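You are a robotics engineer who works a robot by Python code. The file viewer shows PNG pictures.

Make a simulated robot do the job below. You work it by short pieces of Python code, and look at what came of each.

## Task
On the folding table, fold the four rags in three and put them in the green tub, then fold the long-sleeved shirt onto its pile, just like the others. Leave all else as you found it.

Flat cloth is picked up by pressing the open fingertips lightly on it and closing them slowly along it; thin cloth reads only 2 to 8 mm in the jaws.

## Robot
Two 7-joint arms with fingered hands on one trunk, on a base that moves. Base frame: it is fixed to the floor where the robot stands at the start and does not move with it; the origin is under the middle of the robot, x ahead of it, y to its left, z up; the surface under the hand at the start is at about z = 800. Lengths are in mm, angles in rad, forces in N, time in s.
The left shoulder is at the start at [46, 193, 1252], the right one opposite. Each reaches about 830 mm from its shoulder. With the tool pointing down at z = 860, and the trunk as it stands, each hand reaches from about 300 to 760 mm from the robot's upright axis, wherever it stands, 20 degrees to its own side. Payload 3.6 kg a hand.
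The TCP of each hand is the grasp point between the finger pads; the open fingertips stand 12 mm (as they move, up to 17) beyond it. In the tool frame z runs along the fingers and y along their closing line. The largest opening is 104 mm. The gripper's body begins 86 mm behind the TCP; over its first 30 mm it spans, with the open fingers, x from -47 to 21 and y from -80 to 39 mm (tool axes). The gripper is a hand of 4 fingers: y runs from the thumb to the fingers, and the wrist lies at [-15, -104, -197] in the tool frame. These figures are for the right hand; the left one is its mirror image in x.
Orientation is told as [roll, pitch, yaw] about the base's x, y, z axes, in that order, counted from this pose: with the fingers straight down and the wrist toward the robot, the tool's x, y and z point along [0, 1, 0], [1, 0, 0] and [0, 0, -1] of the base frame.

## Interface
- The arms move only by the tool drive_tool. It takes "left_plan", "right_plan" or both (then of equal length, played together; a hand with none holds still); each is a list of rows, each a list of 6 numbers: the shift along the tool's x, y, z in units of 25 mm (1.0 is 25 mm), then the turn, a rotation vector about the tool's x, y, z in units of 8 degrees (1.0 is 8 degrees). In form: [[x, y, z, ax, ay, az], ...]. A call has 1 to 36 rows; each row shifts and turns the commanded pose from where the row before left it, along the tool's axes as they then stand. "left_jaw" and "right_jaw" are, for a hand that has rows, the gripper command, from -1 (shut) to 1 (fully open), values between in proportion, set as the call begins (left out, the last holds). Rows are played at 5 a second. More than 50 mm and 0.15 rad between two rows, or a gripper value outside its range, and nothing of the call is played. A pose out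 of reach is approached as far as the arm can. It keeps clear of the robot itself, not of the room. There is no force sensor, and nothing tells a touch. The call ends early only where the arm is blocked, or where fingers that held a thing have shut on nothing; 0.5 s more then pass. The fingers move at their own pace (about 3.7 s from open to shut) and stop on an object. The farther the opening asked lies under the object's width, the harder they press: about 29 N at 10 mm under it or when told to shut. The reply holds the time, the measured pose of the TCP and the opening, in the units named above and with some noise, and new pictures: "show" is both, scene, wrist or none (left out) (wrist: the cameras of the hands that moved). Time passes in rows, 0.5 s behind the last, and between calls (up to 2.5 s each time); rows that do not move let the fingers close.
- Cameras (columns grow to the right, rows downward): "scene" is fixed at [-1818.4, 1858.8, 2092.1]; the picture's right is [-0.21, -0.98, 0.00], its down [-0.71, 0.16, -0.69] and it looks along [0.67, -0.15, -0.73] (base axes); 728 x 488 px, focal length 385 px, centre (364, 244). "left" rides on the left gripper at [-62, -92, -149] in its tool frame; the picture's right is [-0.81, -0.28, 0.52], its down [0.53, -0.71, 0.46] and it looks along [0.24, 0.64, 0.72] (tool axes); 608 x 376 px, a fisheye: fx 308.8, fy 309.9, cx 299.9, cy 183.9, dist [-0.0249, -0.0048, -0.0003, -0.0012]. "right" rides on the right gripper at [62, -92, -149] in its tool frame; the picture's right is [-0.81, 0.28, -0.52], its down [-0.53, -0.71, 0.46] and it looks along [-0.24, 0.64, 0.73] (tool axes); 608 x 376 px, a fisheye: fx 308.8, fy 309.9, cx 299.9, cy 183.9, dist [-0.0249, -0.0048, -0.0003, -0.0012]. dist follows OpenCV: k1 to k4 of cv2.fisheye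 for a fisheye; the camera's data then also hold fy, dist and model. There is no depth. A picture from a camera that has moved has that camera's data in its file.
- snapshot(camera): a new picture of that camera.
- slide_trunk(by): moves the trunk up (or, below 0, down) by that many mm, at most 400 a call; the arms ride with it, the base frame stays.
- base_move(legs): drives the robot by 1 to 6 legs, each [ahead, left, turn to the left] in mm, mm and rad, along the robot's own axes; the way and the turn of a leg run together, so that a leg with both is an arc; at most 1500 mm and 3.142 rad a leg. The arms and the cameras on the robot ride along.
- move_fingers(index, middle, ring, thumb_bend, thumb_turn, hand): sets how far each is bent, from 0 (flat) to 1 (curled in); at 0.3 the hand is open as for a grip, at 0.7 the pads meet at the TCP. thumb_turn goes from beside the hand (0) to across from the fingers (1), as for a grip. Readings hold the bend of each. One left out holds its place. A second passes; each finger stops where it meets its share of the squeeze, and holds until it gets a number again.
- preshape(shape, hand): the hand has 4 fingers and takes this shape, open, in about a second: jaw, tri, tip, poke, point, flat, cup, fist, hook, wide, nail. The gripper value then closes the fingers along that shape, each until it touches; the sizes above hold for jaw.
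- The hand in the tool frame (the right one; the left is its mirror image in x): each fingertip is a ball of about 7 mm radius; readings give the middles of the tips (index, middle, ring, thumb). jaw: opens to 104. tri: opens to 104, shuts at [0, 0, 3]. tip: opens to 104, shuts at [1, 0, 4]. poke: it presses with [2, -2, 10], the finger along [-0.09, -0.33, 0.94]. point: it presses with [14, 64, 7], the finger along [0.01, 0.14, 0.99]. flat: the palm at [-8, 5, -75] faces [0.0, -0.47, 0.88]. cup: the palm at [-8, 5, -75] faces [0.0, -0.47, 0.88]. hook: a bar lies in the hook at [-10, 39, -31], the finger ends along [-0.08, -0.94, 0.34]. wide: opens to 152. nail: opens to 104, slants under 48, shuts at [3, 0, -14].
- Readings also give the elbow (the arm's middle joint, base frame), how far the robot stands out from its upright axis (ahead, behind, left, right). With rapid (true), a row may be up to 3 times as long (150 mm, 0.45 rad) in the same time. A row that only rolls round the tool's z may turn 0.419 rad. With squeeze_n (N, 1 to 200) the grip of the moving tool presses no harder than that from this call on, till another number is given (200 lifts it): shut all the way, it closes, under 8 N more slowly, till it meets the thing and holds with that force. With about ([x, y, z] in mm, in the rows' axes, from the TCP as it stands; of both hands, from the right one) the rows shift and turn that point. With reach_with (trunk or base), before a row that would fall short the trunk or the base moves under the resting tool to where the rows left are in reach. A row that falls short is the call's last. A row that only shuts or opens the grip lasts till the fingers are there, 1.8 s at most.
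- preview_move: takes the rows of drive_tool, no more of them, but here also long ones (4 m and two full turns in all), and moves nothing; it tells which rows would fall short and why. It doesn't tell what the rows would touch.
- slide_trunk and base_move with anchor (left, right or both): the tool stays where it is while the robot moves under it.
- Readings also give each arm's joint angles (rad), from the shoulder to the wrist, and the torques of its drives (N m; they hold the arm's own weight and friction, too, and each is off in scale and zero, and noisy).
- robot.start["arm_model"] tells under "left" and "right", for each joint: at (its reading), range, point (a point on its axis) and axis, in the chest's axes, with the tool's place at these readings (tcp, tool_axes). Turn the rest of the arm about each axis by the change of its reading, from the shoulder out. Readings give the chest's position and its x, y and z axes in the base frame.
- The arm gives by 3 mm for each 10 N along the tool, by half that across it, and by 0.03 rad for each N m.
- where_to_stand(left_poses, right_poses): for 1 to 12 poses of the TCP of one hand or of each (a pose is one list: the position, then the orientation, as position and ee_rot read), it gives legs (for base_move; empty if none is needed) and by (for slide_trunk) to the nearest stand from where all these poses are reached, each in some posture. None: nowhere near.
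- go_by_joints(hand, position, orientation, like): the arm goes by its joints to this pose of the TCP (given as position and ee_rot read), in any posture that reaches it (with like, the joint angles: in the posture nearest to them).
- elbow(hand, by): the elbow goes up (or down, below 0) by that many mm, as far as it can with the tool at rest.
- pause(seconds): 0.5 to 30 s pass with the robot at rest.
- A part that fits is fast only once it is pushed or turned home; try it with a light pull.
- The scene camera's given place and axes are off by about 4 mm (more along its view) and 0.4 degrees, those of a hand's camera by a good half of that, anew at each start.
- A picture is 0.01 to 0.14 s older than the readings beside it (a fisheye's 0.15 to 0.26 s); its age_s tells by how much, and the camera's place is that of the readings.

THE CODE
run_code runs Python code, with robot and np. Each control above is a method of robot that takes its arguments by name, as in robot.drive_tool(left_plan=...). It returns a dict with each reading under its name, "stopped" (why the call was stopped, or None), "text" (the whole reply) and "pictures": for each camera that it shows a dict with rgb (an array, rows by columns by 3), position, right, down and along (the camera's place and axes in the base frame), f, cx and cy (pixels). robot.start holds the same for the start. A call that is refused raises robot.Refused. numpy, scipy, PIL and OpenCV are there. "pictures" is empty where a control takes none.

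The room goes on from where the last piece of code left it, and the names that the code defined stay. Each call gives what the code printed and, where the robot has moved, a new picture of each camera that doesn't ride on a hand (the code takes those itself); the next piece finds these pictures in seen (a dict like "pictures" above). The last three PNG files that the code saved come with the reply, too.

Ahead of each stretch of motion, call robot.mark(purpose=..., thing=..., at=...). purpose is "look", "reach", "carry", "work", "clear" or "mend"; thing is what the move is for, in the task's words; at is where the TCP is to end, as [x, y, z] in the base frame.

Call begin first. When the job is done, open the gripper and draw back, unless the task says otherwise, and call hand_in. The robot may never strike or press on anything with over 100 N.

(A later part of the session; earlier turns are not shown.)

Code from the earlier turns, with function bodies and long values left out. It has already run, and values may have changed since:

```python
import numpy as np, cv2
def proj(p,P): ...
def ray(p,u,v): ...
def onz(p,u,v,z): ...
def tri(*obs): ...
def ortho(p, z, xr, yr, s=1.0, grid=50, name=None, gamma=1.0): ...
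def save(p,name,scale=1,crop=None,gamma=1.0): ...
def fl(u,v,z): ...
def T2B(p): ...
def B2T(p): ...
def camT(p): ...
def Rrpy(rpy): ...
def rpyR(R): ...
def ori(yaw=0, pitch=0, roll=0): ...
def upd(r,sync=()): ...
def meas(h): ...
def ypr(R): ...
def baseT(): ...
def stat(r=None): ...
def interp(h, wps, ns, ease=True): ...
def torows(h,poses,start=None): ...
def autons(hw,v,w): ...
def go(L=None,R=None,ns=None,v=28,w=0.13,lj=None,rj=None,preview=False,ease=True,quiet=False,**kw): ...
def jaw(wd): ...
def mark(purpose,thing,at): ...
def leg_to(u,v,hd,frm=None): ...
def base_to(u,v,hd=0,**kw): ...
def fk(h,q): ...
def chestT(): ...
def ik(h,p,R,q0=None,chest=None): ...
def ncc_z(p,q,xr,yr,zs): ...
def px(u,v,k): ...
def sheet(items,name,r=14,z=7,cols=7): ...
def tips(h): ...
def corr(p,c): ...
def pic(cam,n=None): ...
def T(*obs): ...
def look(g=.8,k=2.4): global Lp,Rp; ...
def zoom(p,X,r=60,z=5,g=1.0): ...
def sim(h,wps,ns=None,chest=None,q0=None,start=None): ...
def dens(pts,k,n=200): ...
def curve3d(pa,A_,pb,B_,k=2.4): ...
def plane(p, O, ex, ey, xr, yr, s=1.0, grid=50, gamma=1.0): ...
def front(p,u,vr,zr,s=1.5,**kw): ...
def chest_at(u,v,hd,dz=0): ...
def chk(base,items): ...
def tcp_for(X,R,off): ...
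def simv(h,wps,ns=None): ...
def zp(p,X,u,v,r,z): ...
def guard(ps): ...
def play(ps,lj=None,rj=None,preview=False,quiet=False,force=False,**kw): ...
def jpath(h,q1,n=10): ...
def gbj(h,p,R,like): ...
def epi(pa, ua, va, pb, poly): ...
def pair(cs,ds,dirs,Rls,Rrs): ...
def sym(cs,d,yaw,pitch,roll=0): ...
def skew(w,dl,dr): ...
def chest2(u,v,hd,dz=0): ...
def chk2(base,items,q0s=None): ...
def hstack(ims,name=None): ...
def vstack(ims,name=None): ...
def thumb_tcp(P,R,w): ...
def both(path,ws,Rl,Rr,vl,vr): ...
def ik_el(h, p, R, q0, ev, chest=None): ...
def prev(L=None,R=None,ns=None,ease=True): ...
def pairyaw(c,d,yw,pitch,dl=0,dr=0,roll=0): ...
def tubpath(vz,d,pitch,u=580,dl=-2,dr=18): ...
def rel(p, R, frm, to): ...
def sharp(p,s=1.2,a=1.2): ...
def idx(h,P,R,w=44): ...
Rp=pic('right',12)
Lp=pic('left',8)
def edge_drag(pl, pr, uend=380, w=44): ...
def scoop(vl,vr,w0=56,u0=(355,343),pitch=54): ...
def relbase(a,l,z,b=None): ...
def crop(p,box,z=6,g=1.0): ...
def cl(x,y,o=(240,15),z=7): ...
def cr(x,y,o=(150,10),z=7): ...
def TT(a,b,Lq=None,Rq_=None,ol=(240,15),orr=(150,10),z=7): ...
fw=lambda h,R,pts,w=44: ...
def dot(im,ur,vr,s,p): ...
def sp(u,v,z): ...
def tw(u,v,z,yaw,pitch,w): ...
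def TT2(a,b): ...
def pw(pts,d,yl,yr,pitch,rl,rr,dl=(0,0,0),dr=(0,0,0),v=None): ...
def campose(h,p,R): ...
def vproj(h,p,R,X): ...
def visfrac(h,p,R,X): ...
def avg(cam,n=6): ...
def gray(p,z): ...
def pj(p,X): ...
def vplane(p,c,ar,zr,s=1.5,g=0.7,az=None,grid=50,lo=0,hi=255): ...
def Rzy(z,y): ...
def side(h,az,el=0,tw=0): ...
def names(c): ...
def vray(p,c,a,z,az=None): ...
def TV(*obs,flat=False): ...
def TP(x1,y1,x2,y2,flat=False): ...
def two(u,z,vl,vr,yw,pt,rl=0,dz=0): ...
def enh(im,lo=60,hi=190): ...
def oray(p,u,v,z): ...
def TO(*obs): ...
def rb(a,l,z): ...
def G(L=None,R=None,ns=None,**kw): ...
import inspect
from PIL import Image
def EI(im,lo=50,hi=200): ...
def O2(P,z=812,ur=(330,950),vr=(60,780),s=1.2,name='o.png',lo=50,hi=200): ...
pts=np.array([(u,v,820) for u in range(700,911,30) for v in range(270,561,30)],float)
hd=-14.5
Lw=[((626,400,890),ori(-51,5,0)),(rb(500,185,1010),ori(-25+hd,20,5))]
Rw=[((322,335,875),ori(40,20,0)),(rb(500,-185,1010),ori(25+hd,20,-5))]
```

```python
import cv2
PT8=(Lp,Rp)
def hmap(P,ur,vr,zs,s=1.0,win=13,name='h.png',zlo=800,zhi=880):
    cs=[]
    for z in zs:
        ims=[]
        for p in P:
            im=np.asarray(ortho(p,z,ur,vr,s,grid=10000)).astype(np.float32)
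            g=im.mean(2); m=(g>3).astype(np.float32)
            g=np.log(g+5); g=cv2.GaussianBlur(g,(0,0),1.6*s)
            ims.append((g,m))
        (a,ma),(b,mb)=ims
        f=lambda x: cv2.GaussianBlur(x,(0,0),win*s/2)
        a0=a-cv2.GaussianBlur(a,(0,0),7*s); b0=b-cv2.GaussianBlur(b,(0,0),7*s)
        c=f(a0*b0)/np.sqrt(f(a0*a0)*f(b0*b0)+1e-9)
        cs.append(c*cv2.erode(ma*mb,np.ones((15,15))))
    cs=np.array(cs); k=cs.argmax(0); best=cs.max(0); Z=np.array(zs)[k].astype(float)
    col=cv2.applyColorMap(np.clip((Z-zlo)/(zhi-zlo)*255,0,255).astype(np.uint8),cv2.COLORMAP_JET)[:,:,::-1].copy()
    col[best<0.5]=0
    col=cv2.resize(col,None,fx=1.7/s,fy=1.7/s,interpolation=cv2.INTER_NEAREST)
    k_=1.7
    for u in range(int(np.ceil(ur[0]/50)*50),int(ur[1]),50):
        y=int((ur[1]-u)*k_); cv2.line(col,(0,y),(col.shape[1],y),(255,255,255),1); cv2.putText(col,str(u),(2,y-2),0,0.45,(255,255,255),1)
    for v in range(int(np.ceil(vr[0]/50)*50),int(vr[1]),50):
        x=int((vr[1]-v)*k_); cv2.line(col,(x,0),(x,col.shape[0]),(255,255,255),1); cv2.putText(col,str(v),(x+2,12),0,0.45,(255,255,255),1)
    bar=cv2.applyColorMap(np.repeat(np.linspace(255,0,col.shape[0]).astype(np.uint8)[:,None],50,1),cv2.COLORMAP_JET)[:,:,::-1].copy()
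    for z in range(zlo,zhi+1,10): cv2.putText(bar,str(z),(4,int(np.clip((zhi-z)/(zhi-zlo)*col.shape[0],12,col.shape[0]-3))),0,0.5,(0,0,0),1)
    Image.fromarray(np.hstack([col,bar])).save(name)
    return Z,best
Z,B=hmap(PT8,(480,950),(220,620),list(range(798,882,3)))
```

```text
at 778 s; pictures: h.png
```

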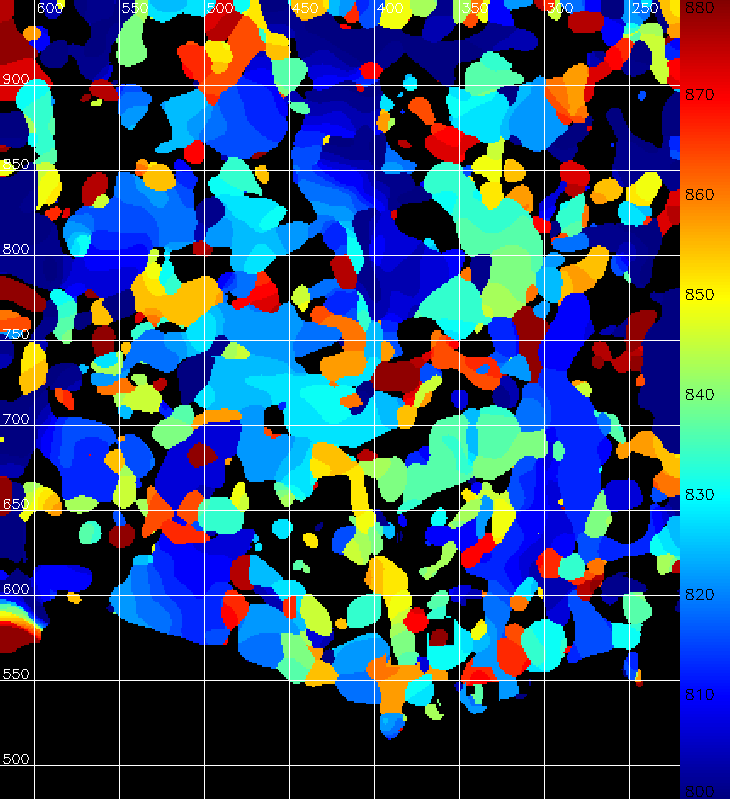

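```python
r1=robot.preshape(shape='flat',hand='left'); r2=robot.preshape(shape='flat',hand='right')
print(r2['text'][:1500])
print([k for k in r2.keys()])
```

```text
time_s: 779.5
left_position: [492.2, 708.2, 1009.8]
left_ee_rot: [0.085, -0.346, -0.239]
left_gripper_width: 96.1
left_shape: flat
left_bend: [0.01, 0.0, 0.01, 0.32, 0.01]
left_fingertips: [[-11.2, 96.5, -25.1], [10.7, 105.8, -20.2], [32.1, 97.4, -24.6], [-41.9, 55.4, -47.2]]
left_joint angles: [1.328, 1.206, -1.239, 2.206, 0.524, -0.773, 0.867]
left_joint torques: [11.78, 3.54, 5.18, 1.77, -0.67, 0.4, 0.17]
left_elbow: [105.0, 925.0, 1185.0]
right_position: [566.6, 345.4, 1010.3]
right_ee_rot: [-0.086, -0.353, 0.633]
right_gripper_width: 96.1
right_shape: flat
right_bend: [0.04, 0.02, 0.06, 0.34, 0.19]
right_fingertips: [[11.4, 92.6, -20.2], [-11.0, 102.7, -15.7], [-32.0, 90.8, -17.3], [46.4, 52.6, -46.0]]
right_joint angles: [0.614, 0.808, -0.295, 2.213, 0.625, -1.093, 0.284]
right_joint torques: [8.68, 7.58, 5.79, 2.61, -0.18, 0.92, 0.06]
right_elbow: [254.0, 51.0, 1046.0]
trunk travel left (down, up): [-477.0, 59.0]
robot x, y, heading: [40.2, 429.4, 0.208]
stands out: [600.0, 260.0, 540.0, 490.0]
chest position: [65.9, 432.6, 1258.3]
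chest axes: [[0.924, 0.1913, -0.3312], [-0.2027, 0.9792, 0.0], [0.3243, 0.0671, 0.9436]]
['stopped', 'text', 'time_s', 'left_position', 'left_ee_rot', 'left_gripper_width', 'left_shape', 'left_bend', 'left_fingertips', 'left_joint angles', 'left_joint torques', 'left_elbow', 'right_position', 'right_ee_rot', 'right_gripper_width', 'right_shape', 'right_bend', 'right_fingertips', 'right_joint angles', 'right_joint torques', 'right_elbow', 'trunk travel left (down, up)', 'robot x, y, heading', 'stands out', 'chest position', 'chest axes', 'pictures']
at 779 s; pictures: scene
```

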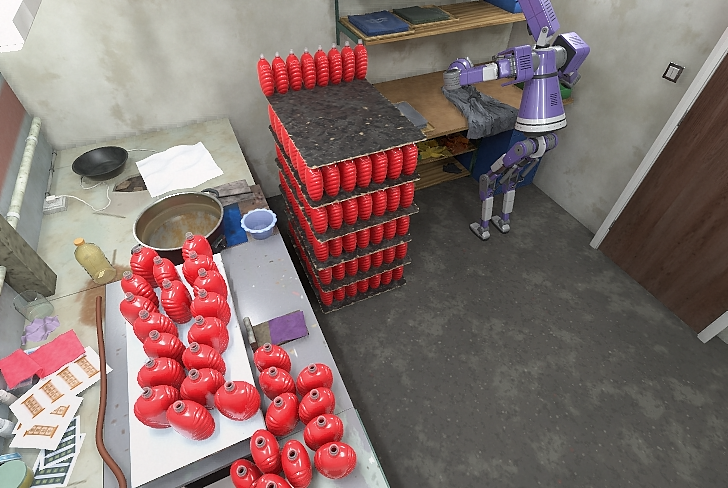

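```python
def flat(h,u,v,z,yaw,pt,rl=0):
    "TCP so that the middle fingertip's centre is at (u,v,z)"
    R_=ori(yaw,pt,rl); t=np.array([10.7 if h=='left' else -10.7,105.8,-20.2])
    return (np.array([u,v,z],float)-R_@t,R_)
Lw=[flat('left',815,520,900,-16,16),flat('left',832,492,850,-14,16),flat('left',834,492,824,-14,16)]
Rw=[flat('right',815,305,900,16,16),flat('right',832,333,850,14,16),flat('right',834,333,824,14,16)]
for h,w in (('left',Lw),('right',Rw)):
    sim(h,w,[7,3,3]); print(w[-1][0], campose(h,w[-1][0],w[-1][1])['position'] if isinstance(campose(h,w[-1][0],w[-1][1]),dict) else campose(h,w[-1][0],w[-1][1])[0])
print(prev(L=Lw+[flat('left',929,520,824,-10,12)],R=Rw+[flat('right',929,305,824,10,12)],ns=[7,3,3,6]))
```

```text
left maxerr 0.0 q [ 1.1   0.45 -1.26  1.18  0.1  -0.52  1.05] elbow [ 376.  716. 1046.] v range 716.0 883.0 zmin 1046.0 wrist [634. 546. 903.]
[738.13340202 504.87466158 775.4200815 ] [597.47508538 476.04667373 893.28943746]
right maxerr 0.0 q [ 0.78  0.22 -0.54  1.19  0.17 -0.59  0.29] elbow [325. 166. 985.] v range 6.0 166.0 zmin 985.0 wrist [634. 279. 903.]
[738.13340202 320.12533842 775.4200815 ] [597.47508538 348.95332627 893.28943746]
every row is in reach
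left fingertips at the last pose, as now bent (base frame): [[799.0, 668.0, 827.0], [810.0, 692.0, 824.0], [799.0, 712.0, 826.0], [756.0, 637.0, 840.0]]
right fingertips at the last pose, as now bent (base frame): [[831.0, 496.0, 823.0], [850.0, 480.0, 819.0], [846.0, 456.0, 818.0], [778.0, 513.0, 837.0]]
at 779 s; pictures: scene
```

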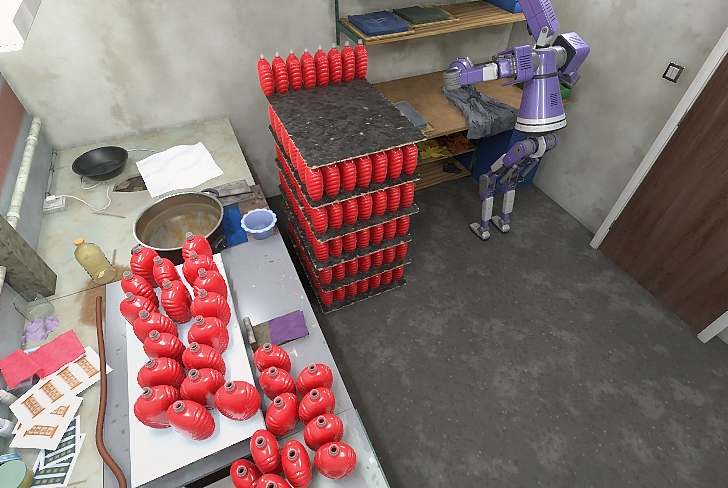

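```python
mark('work','long-sleeved shirt (flatten and slide)',(738,505,776))
G(L=Lw,R=Rw,ns=[7,3,3])
print(tips('left').round(0)); print(tips('right').round(0))
look()
```

```text
left [738.2 504.1 776.4] ypr [-13.9  15.8  -0.2] err [ 0.1 -0.8  1. ] w 96.1 elbow [ 375.  714. 1045.] q [ 1.1   0.44 -1.24  1.18  0.12 -0.53  1.02]
right [737.7 320.1 775.3] ypr [14.  16.   0.1] err [-0.4 -0.  -0.1] w 0.0 elbow [324. 167. 984.] q [ 0.78  0.22 -0.54  1.2   0.17 -0.59  0.28]
t 783.2 base [1.23468e+02 4.13226e+02 1.10000e-02] chest [ 149.  411. 1258.]
[[819. 473. 827.]
 [834. 491. 825.]
 [830. 514. 827.]
 [770. 455. 838.]]
[[818. 352. 826.]
 [834. 333. 824.]
 [830. 309. 825.]
 [769. 369. 836.]]
at 783 s; pictures: scene, l.png, r.png
```

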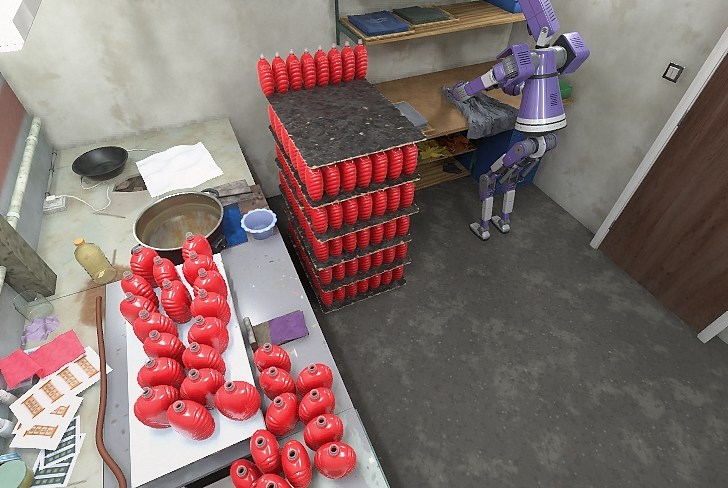

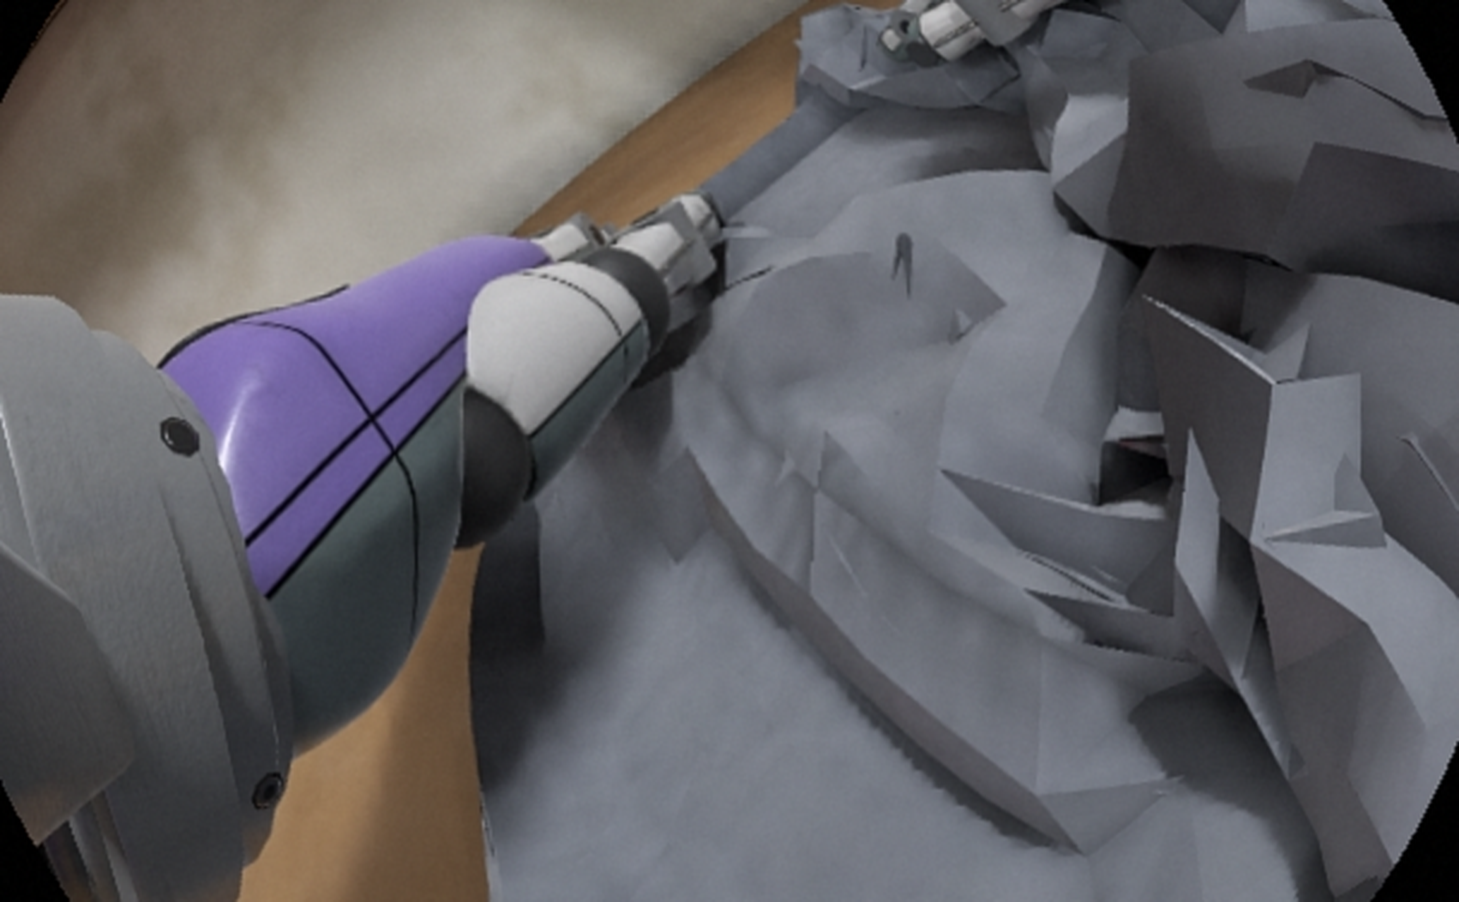

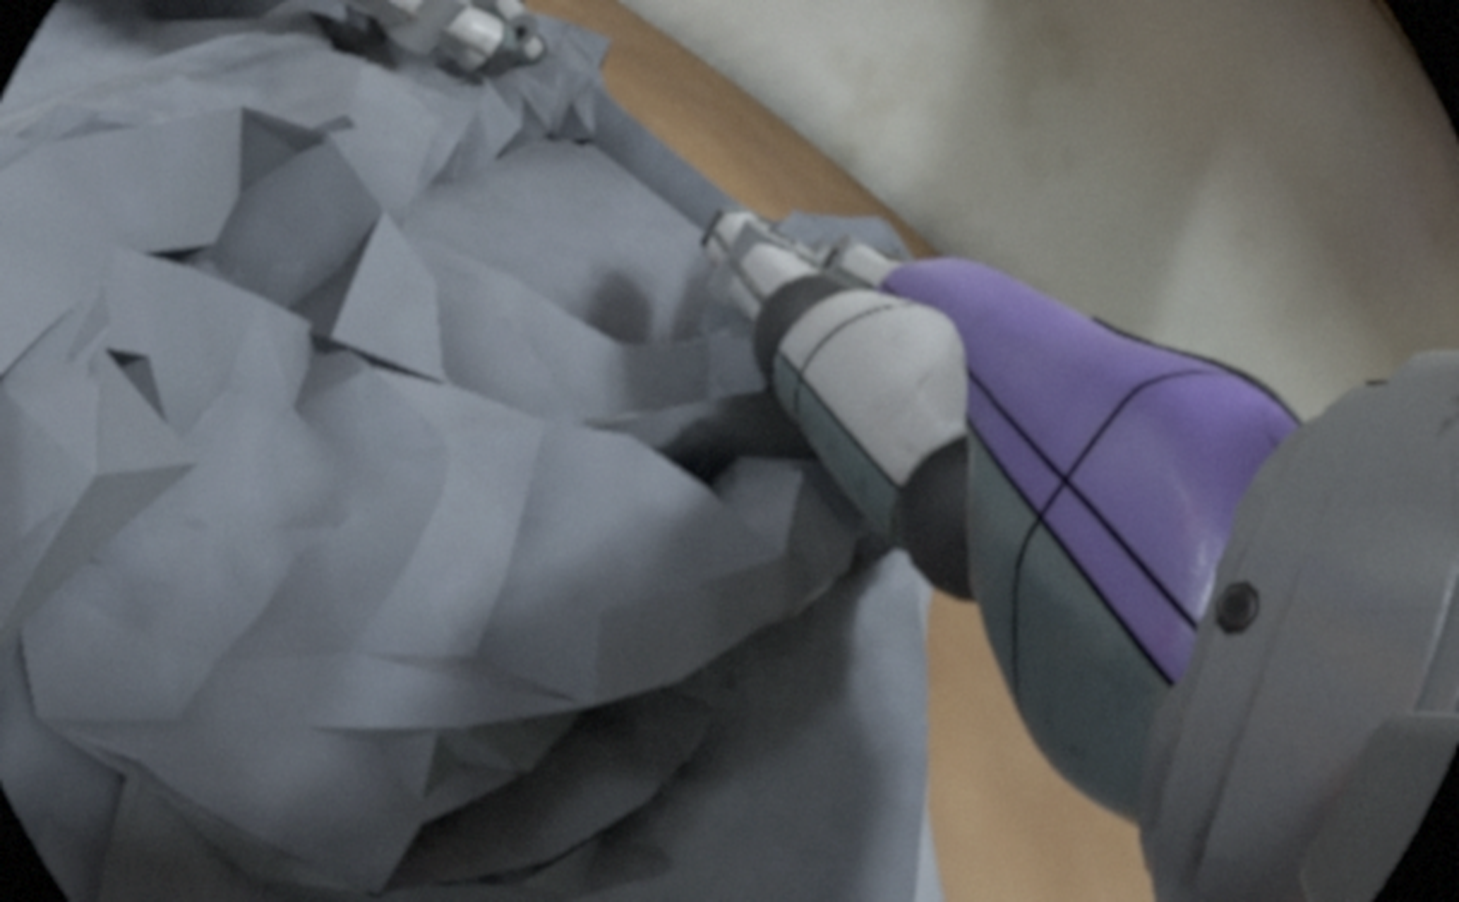

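```python
PT9=(Lp,Rp)
G(L=[flat('left',834,492,819.5,-14,16)],R=[flat('right',834,333,817.5,14,16)],ns=[2])
G(L=[flat('left',868,508,819.5,-13,15)],R=[flat('right',868,317,817.5,13,15)],ns=[5])
look()
hstack([EI(ortho(p,810,(600,980),(270,570),1.6),30,170) for p in (PT9[0],Lp,PT9[1],Rp)],'o.png')
```

```text
left [738.3 504.  771.6] ypr [-13.9  15.8  -0.2] err [ 0.2 -0.8  0.7] w 96.1 elbow [ 374.  711. 1043.] q [ 1.09  0.43 -1.23  1.16  0.11 -0.52  1.03]
right [737.5 319.7 768.8] ypr [14. 16.  0.] err [-0.6 -0.4 -0.1] w 0.0 elbow [324. 169. 984.] q [ 0.78  0.22 -0.54  1.17  0.17 -0.57  0.28]
t 783.9 base [1.23468e+02 4.13226e+02 1.10000e-02] chest [ 149.  411. 1258.]
left [771.5 519.1 773.4] ypr [-12.9  14.9  -0. ] err [ 0.4 -0.3  0.8] w 96.1 elbow [ 399.  694. 1062.] q [ 1.2   0.38 -1.32  0.96  0.25 -0.42  0.98]
right [770.8 304.9 770.8] ypr [13.1 15.1  0.2] err [-0.3 -0.7  0.2] w 0.0 elbow [ 358.  174. 1006.] q [ 0.91  0.2  -0.56  0.97  0.28 -0.51  0.22]
t 785.5 base [1.23468e+02 4.13226e+02 1.10000e-02] chest [ 149.  411. 1259.]
at 785 s; pictures: scene, l.png, r.png, o.png
```

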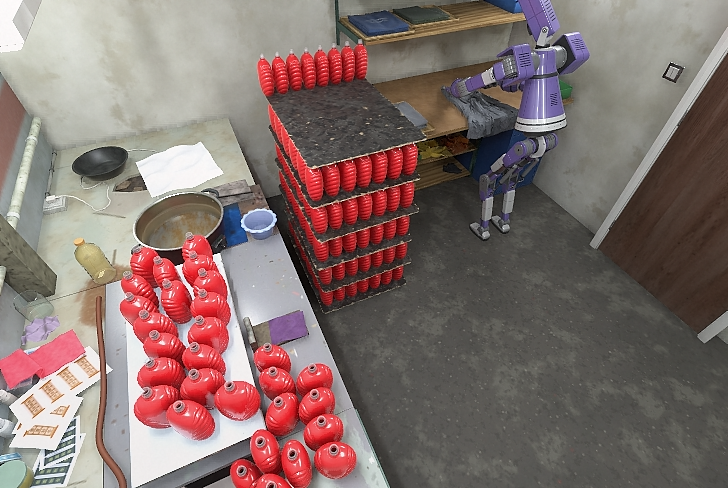

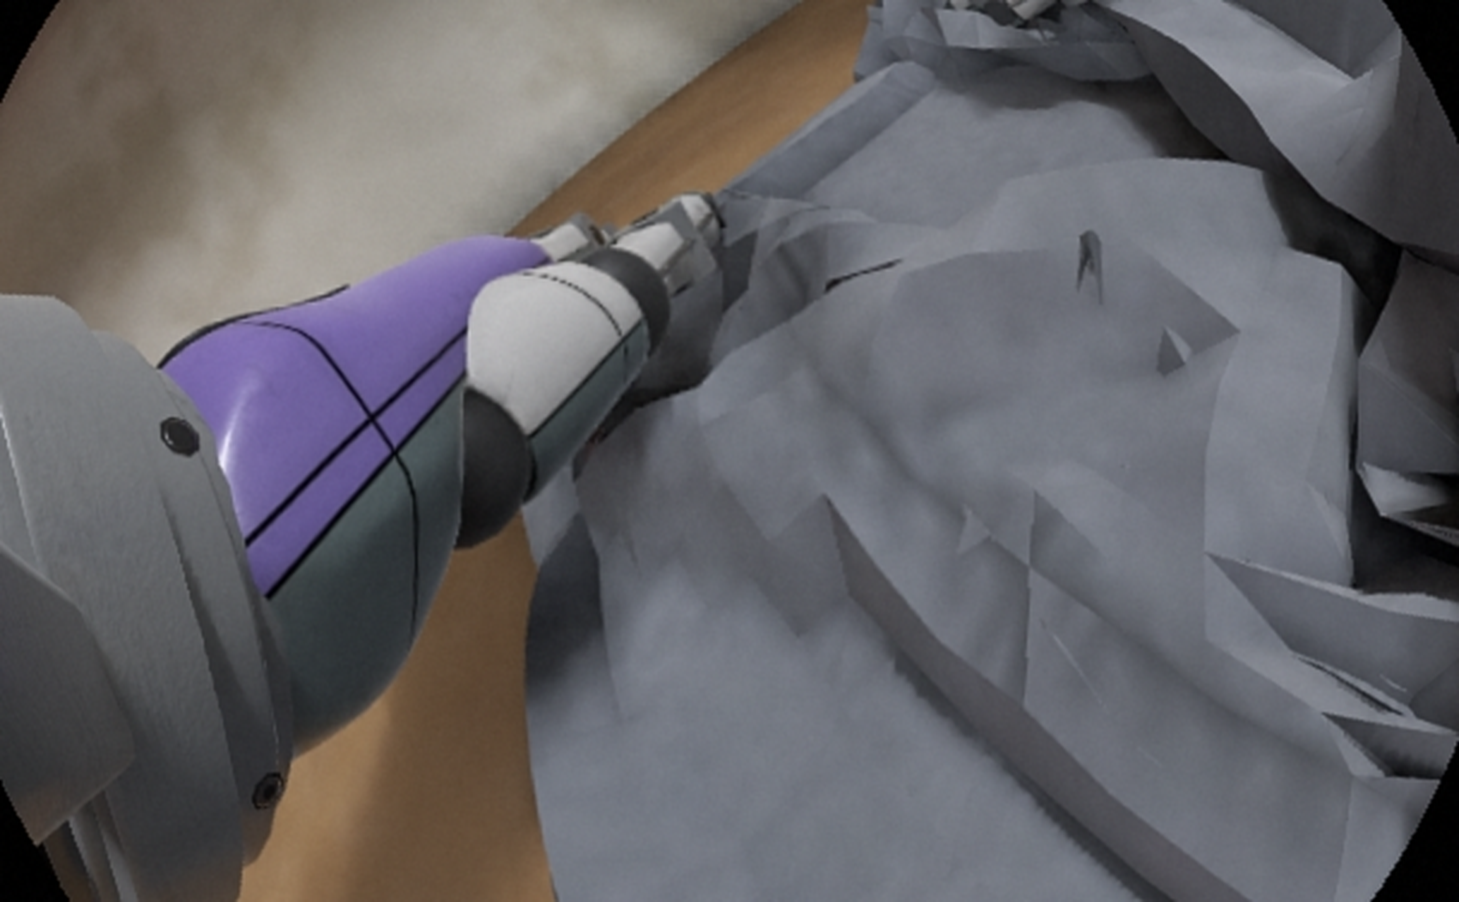

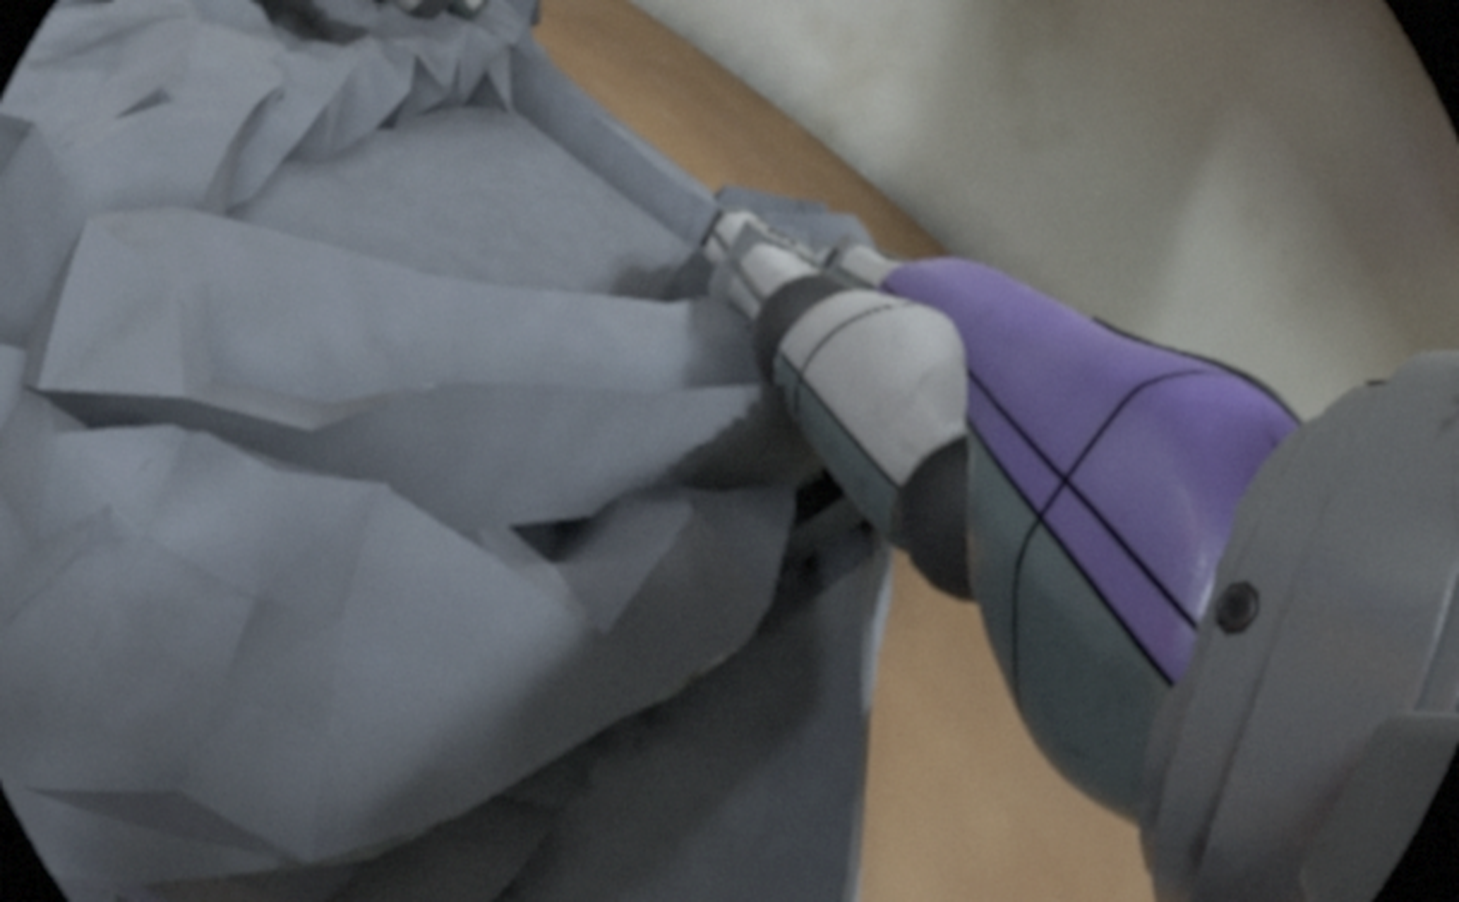

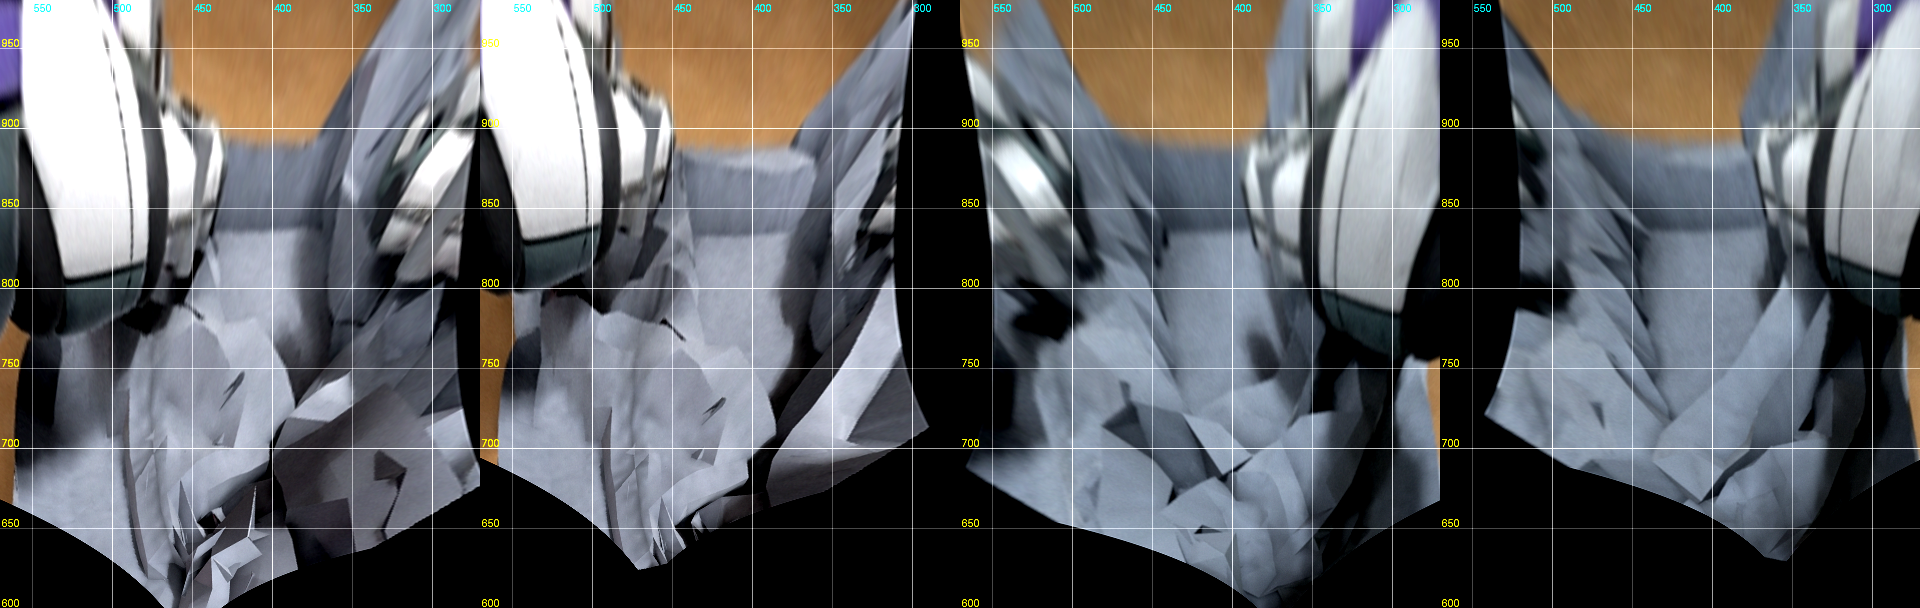

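```python
Lw=[flat('left',858,508,848,-13,16),flat('left',812,506,846,-14,17),flat('left',808,506,812,-14,17)]
Rw=[flat('right',858,317,856,13,16),flat('right',812,322,854,14,17),flat('right',808,322,812,14,17)]
G(L=Lw,R=Rw,ns=[2,3,4])
print(tips('left').round(1)); print(tips('right').round(1))
look()
```

```text
left [713.  517.9 762.3] ypr [-14.1  16.8  -0.1] err [ 0.1 -0.8  0.6] w 96.1 elbow [ 354.  733. 1035.] q [ 1.02  0.51 -1.23  1.27 -0.   -0.52  1.12]
right [712.1 308.7 762.4] ypr [14.1 17.3  0.1] err [-0.9 -0.6  0.7] w 0.0 elbow [297. 154. 972.] q [ 0.68  0.26 -0.52  1.29  0.14 -0.55  0.3 ]
t 787.7 base [1.23468e+02 4.13226e+02 1.10000e-02] chest [ 149.  411. 1258.]
[[792.9 486.3 814.2]
 [808.3 505.  812.2]
 [804.4 528.1 813.9]
 [743.1 469.4 824.2]]
[[791.4 341.3 815.4]
 [808.7 322.4 814.7]
 [803.5 297.5 813.8]
 [741.6 357.  824.2]]
at 788 s; pictures: scene, l.png, r.png
```

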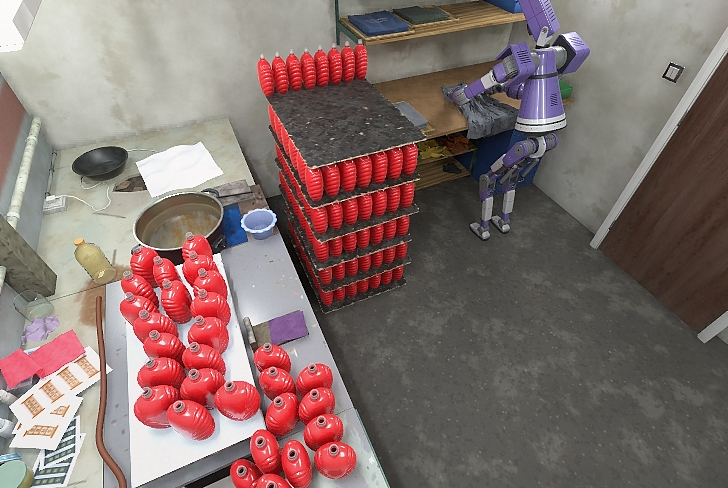

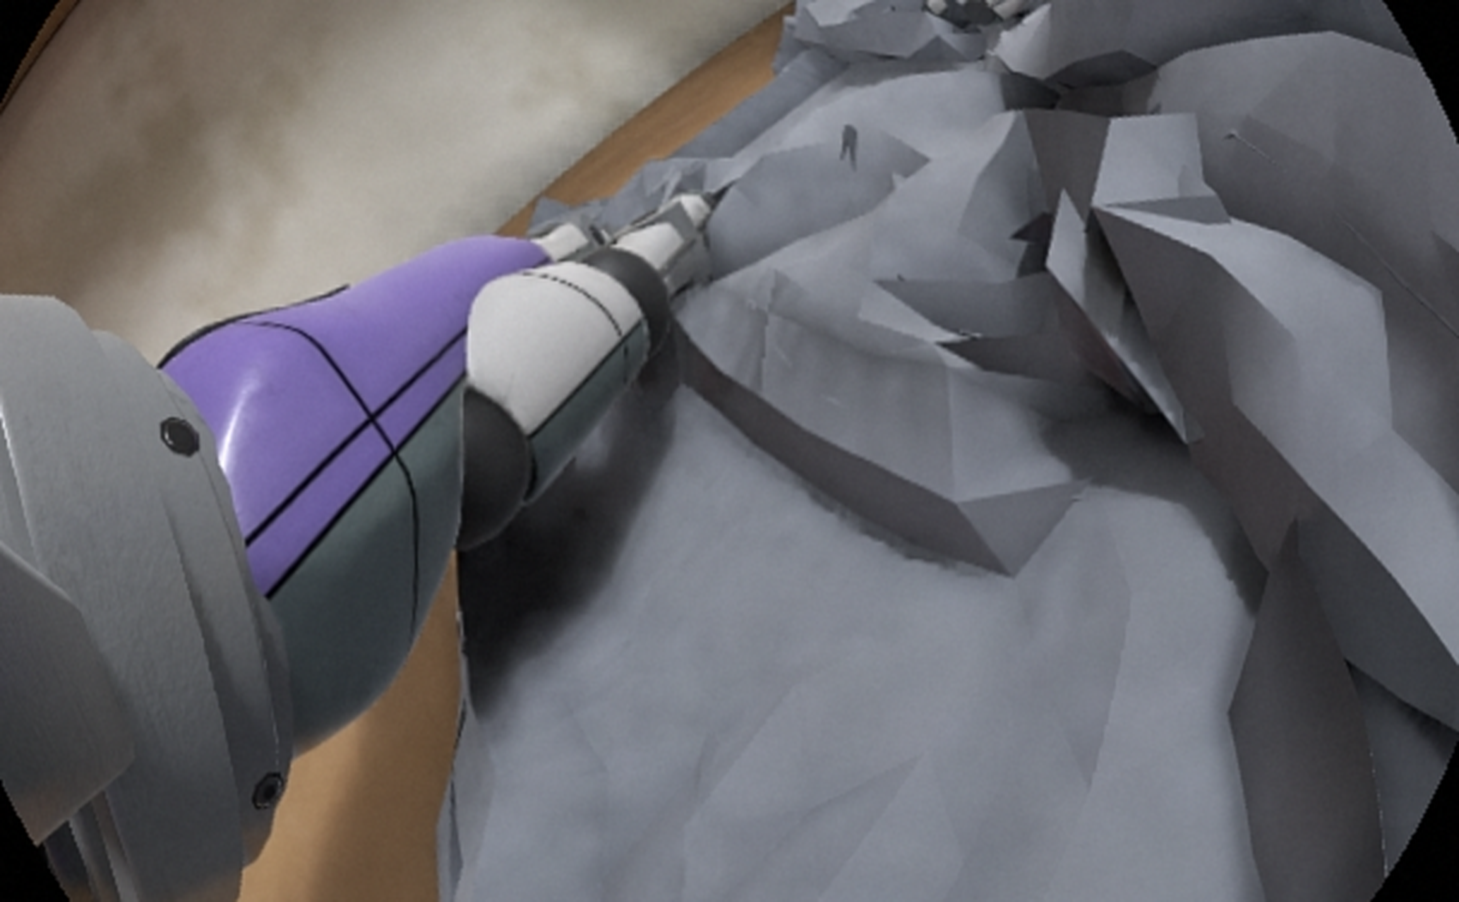

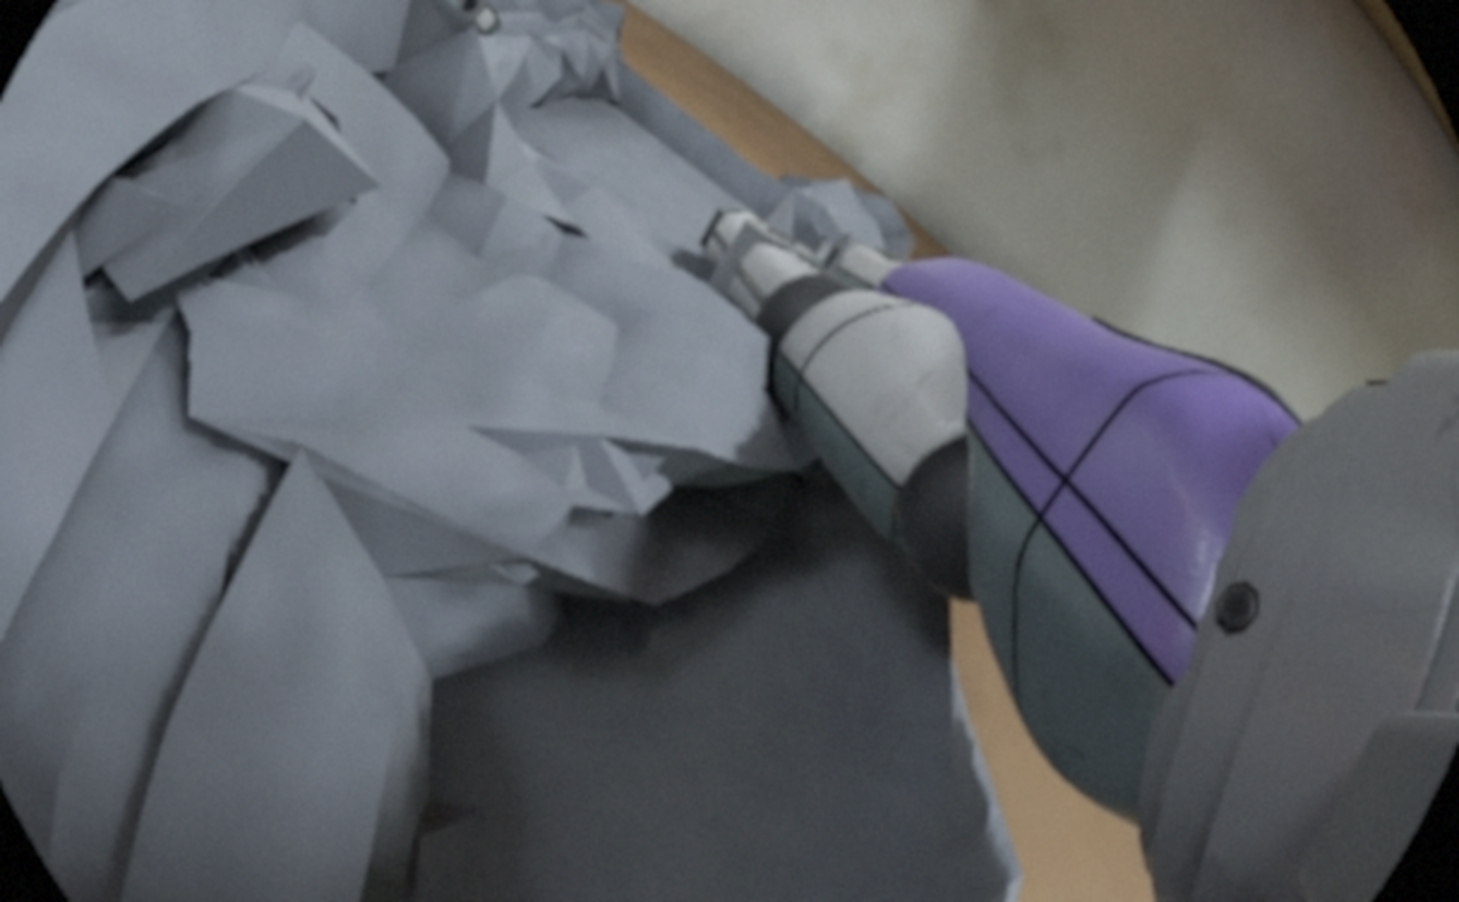

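```python
PT9=(Lp,Rp)
G(L=[flat('left',808,506,807,-14,17)],R=[flat('right',808,322,808,14,17)],ns=[2])
print(tips('left').round(1)[:3,2], tips('right').round(1)[:3,2])
G(L=[flat('left',848,511,807,-13,16)],R=[flat('right',848,317,808,13,16)],ns=[5])
print(tips('left').round(1)[:3,2], tips('right').round(1)[:3,2])
look()
hstack([EI(ortho(p,810,(600,980),(270,570),1.6),30,170) for p in (PT9[0],Lp,PT9[1],Rp)],'o.png')
```

```text
left [712.7 518.4 758.7] ypr [-14.1  17.1  -0.1] err [-0.3 -0.2  2. ] w 96.1 elbow [ 352.  731. 1033.] q [ 1.01  0.5  -1.22  1.25 -0.02 -0.5   1.12]
right [712.2 308.4 760.8] ypr [14.2 17.8  0. ] err [-0.7 -1.   3.1] w 0.0 elbow [296. 154. 972.] q [ 0.68  0.26 -0.51  1.28  0.14 -0.54  0.3 ]
t 788.6 base [1.23468e+02 4.13226e+02 1.10000e-02] chest [ 149.  411. 1258.]
[811.  810.5 811.4] [814.5 812.5 813. ]
left [752.4 521.4 761.1] ypr [-13.1  16.5   0. ] err [ 0.5 -0.8  2.7] w 0.0 elbow [ 379.  705. 1044.] q [ 1.11  0.41 -1.25  1.04  0.09 -0.43  1.06]
right [751.3 305.5 760.6] ypr [13.3 16.4  0. ] err [-0.6 -0.3  1.2] w 96.1 elbow [336. 168. 991.] q [ 0.83  0.22 -0.55  1.06  0.21 -0.5   0.26]
t 790.1 base [1.23468e+02 4.13226e+02 1.10000e-02] chest [ 149.  411. 1258.]
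[811.1 809.7 811.7] [815.4 811.  810.7]
at 790 s; pictures: scene, l.png, r.png, o.png
```

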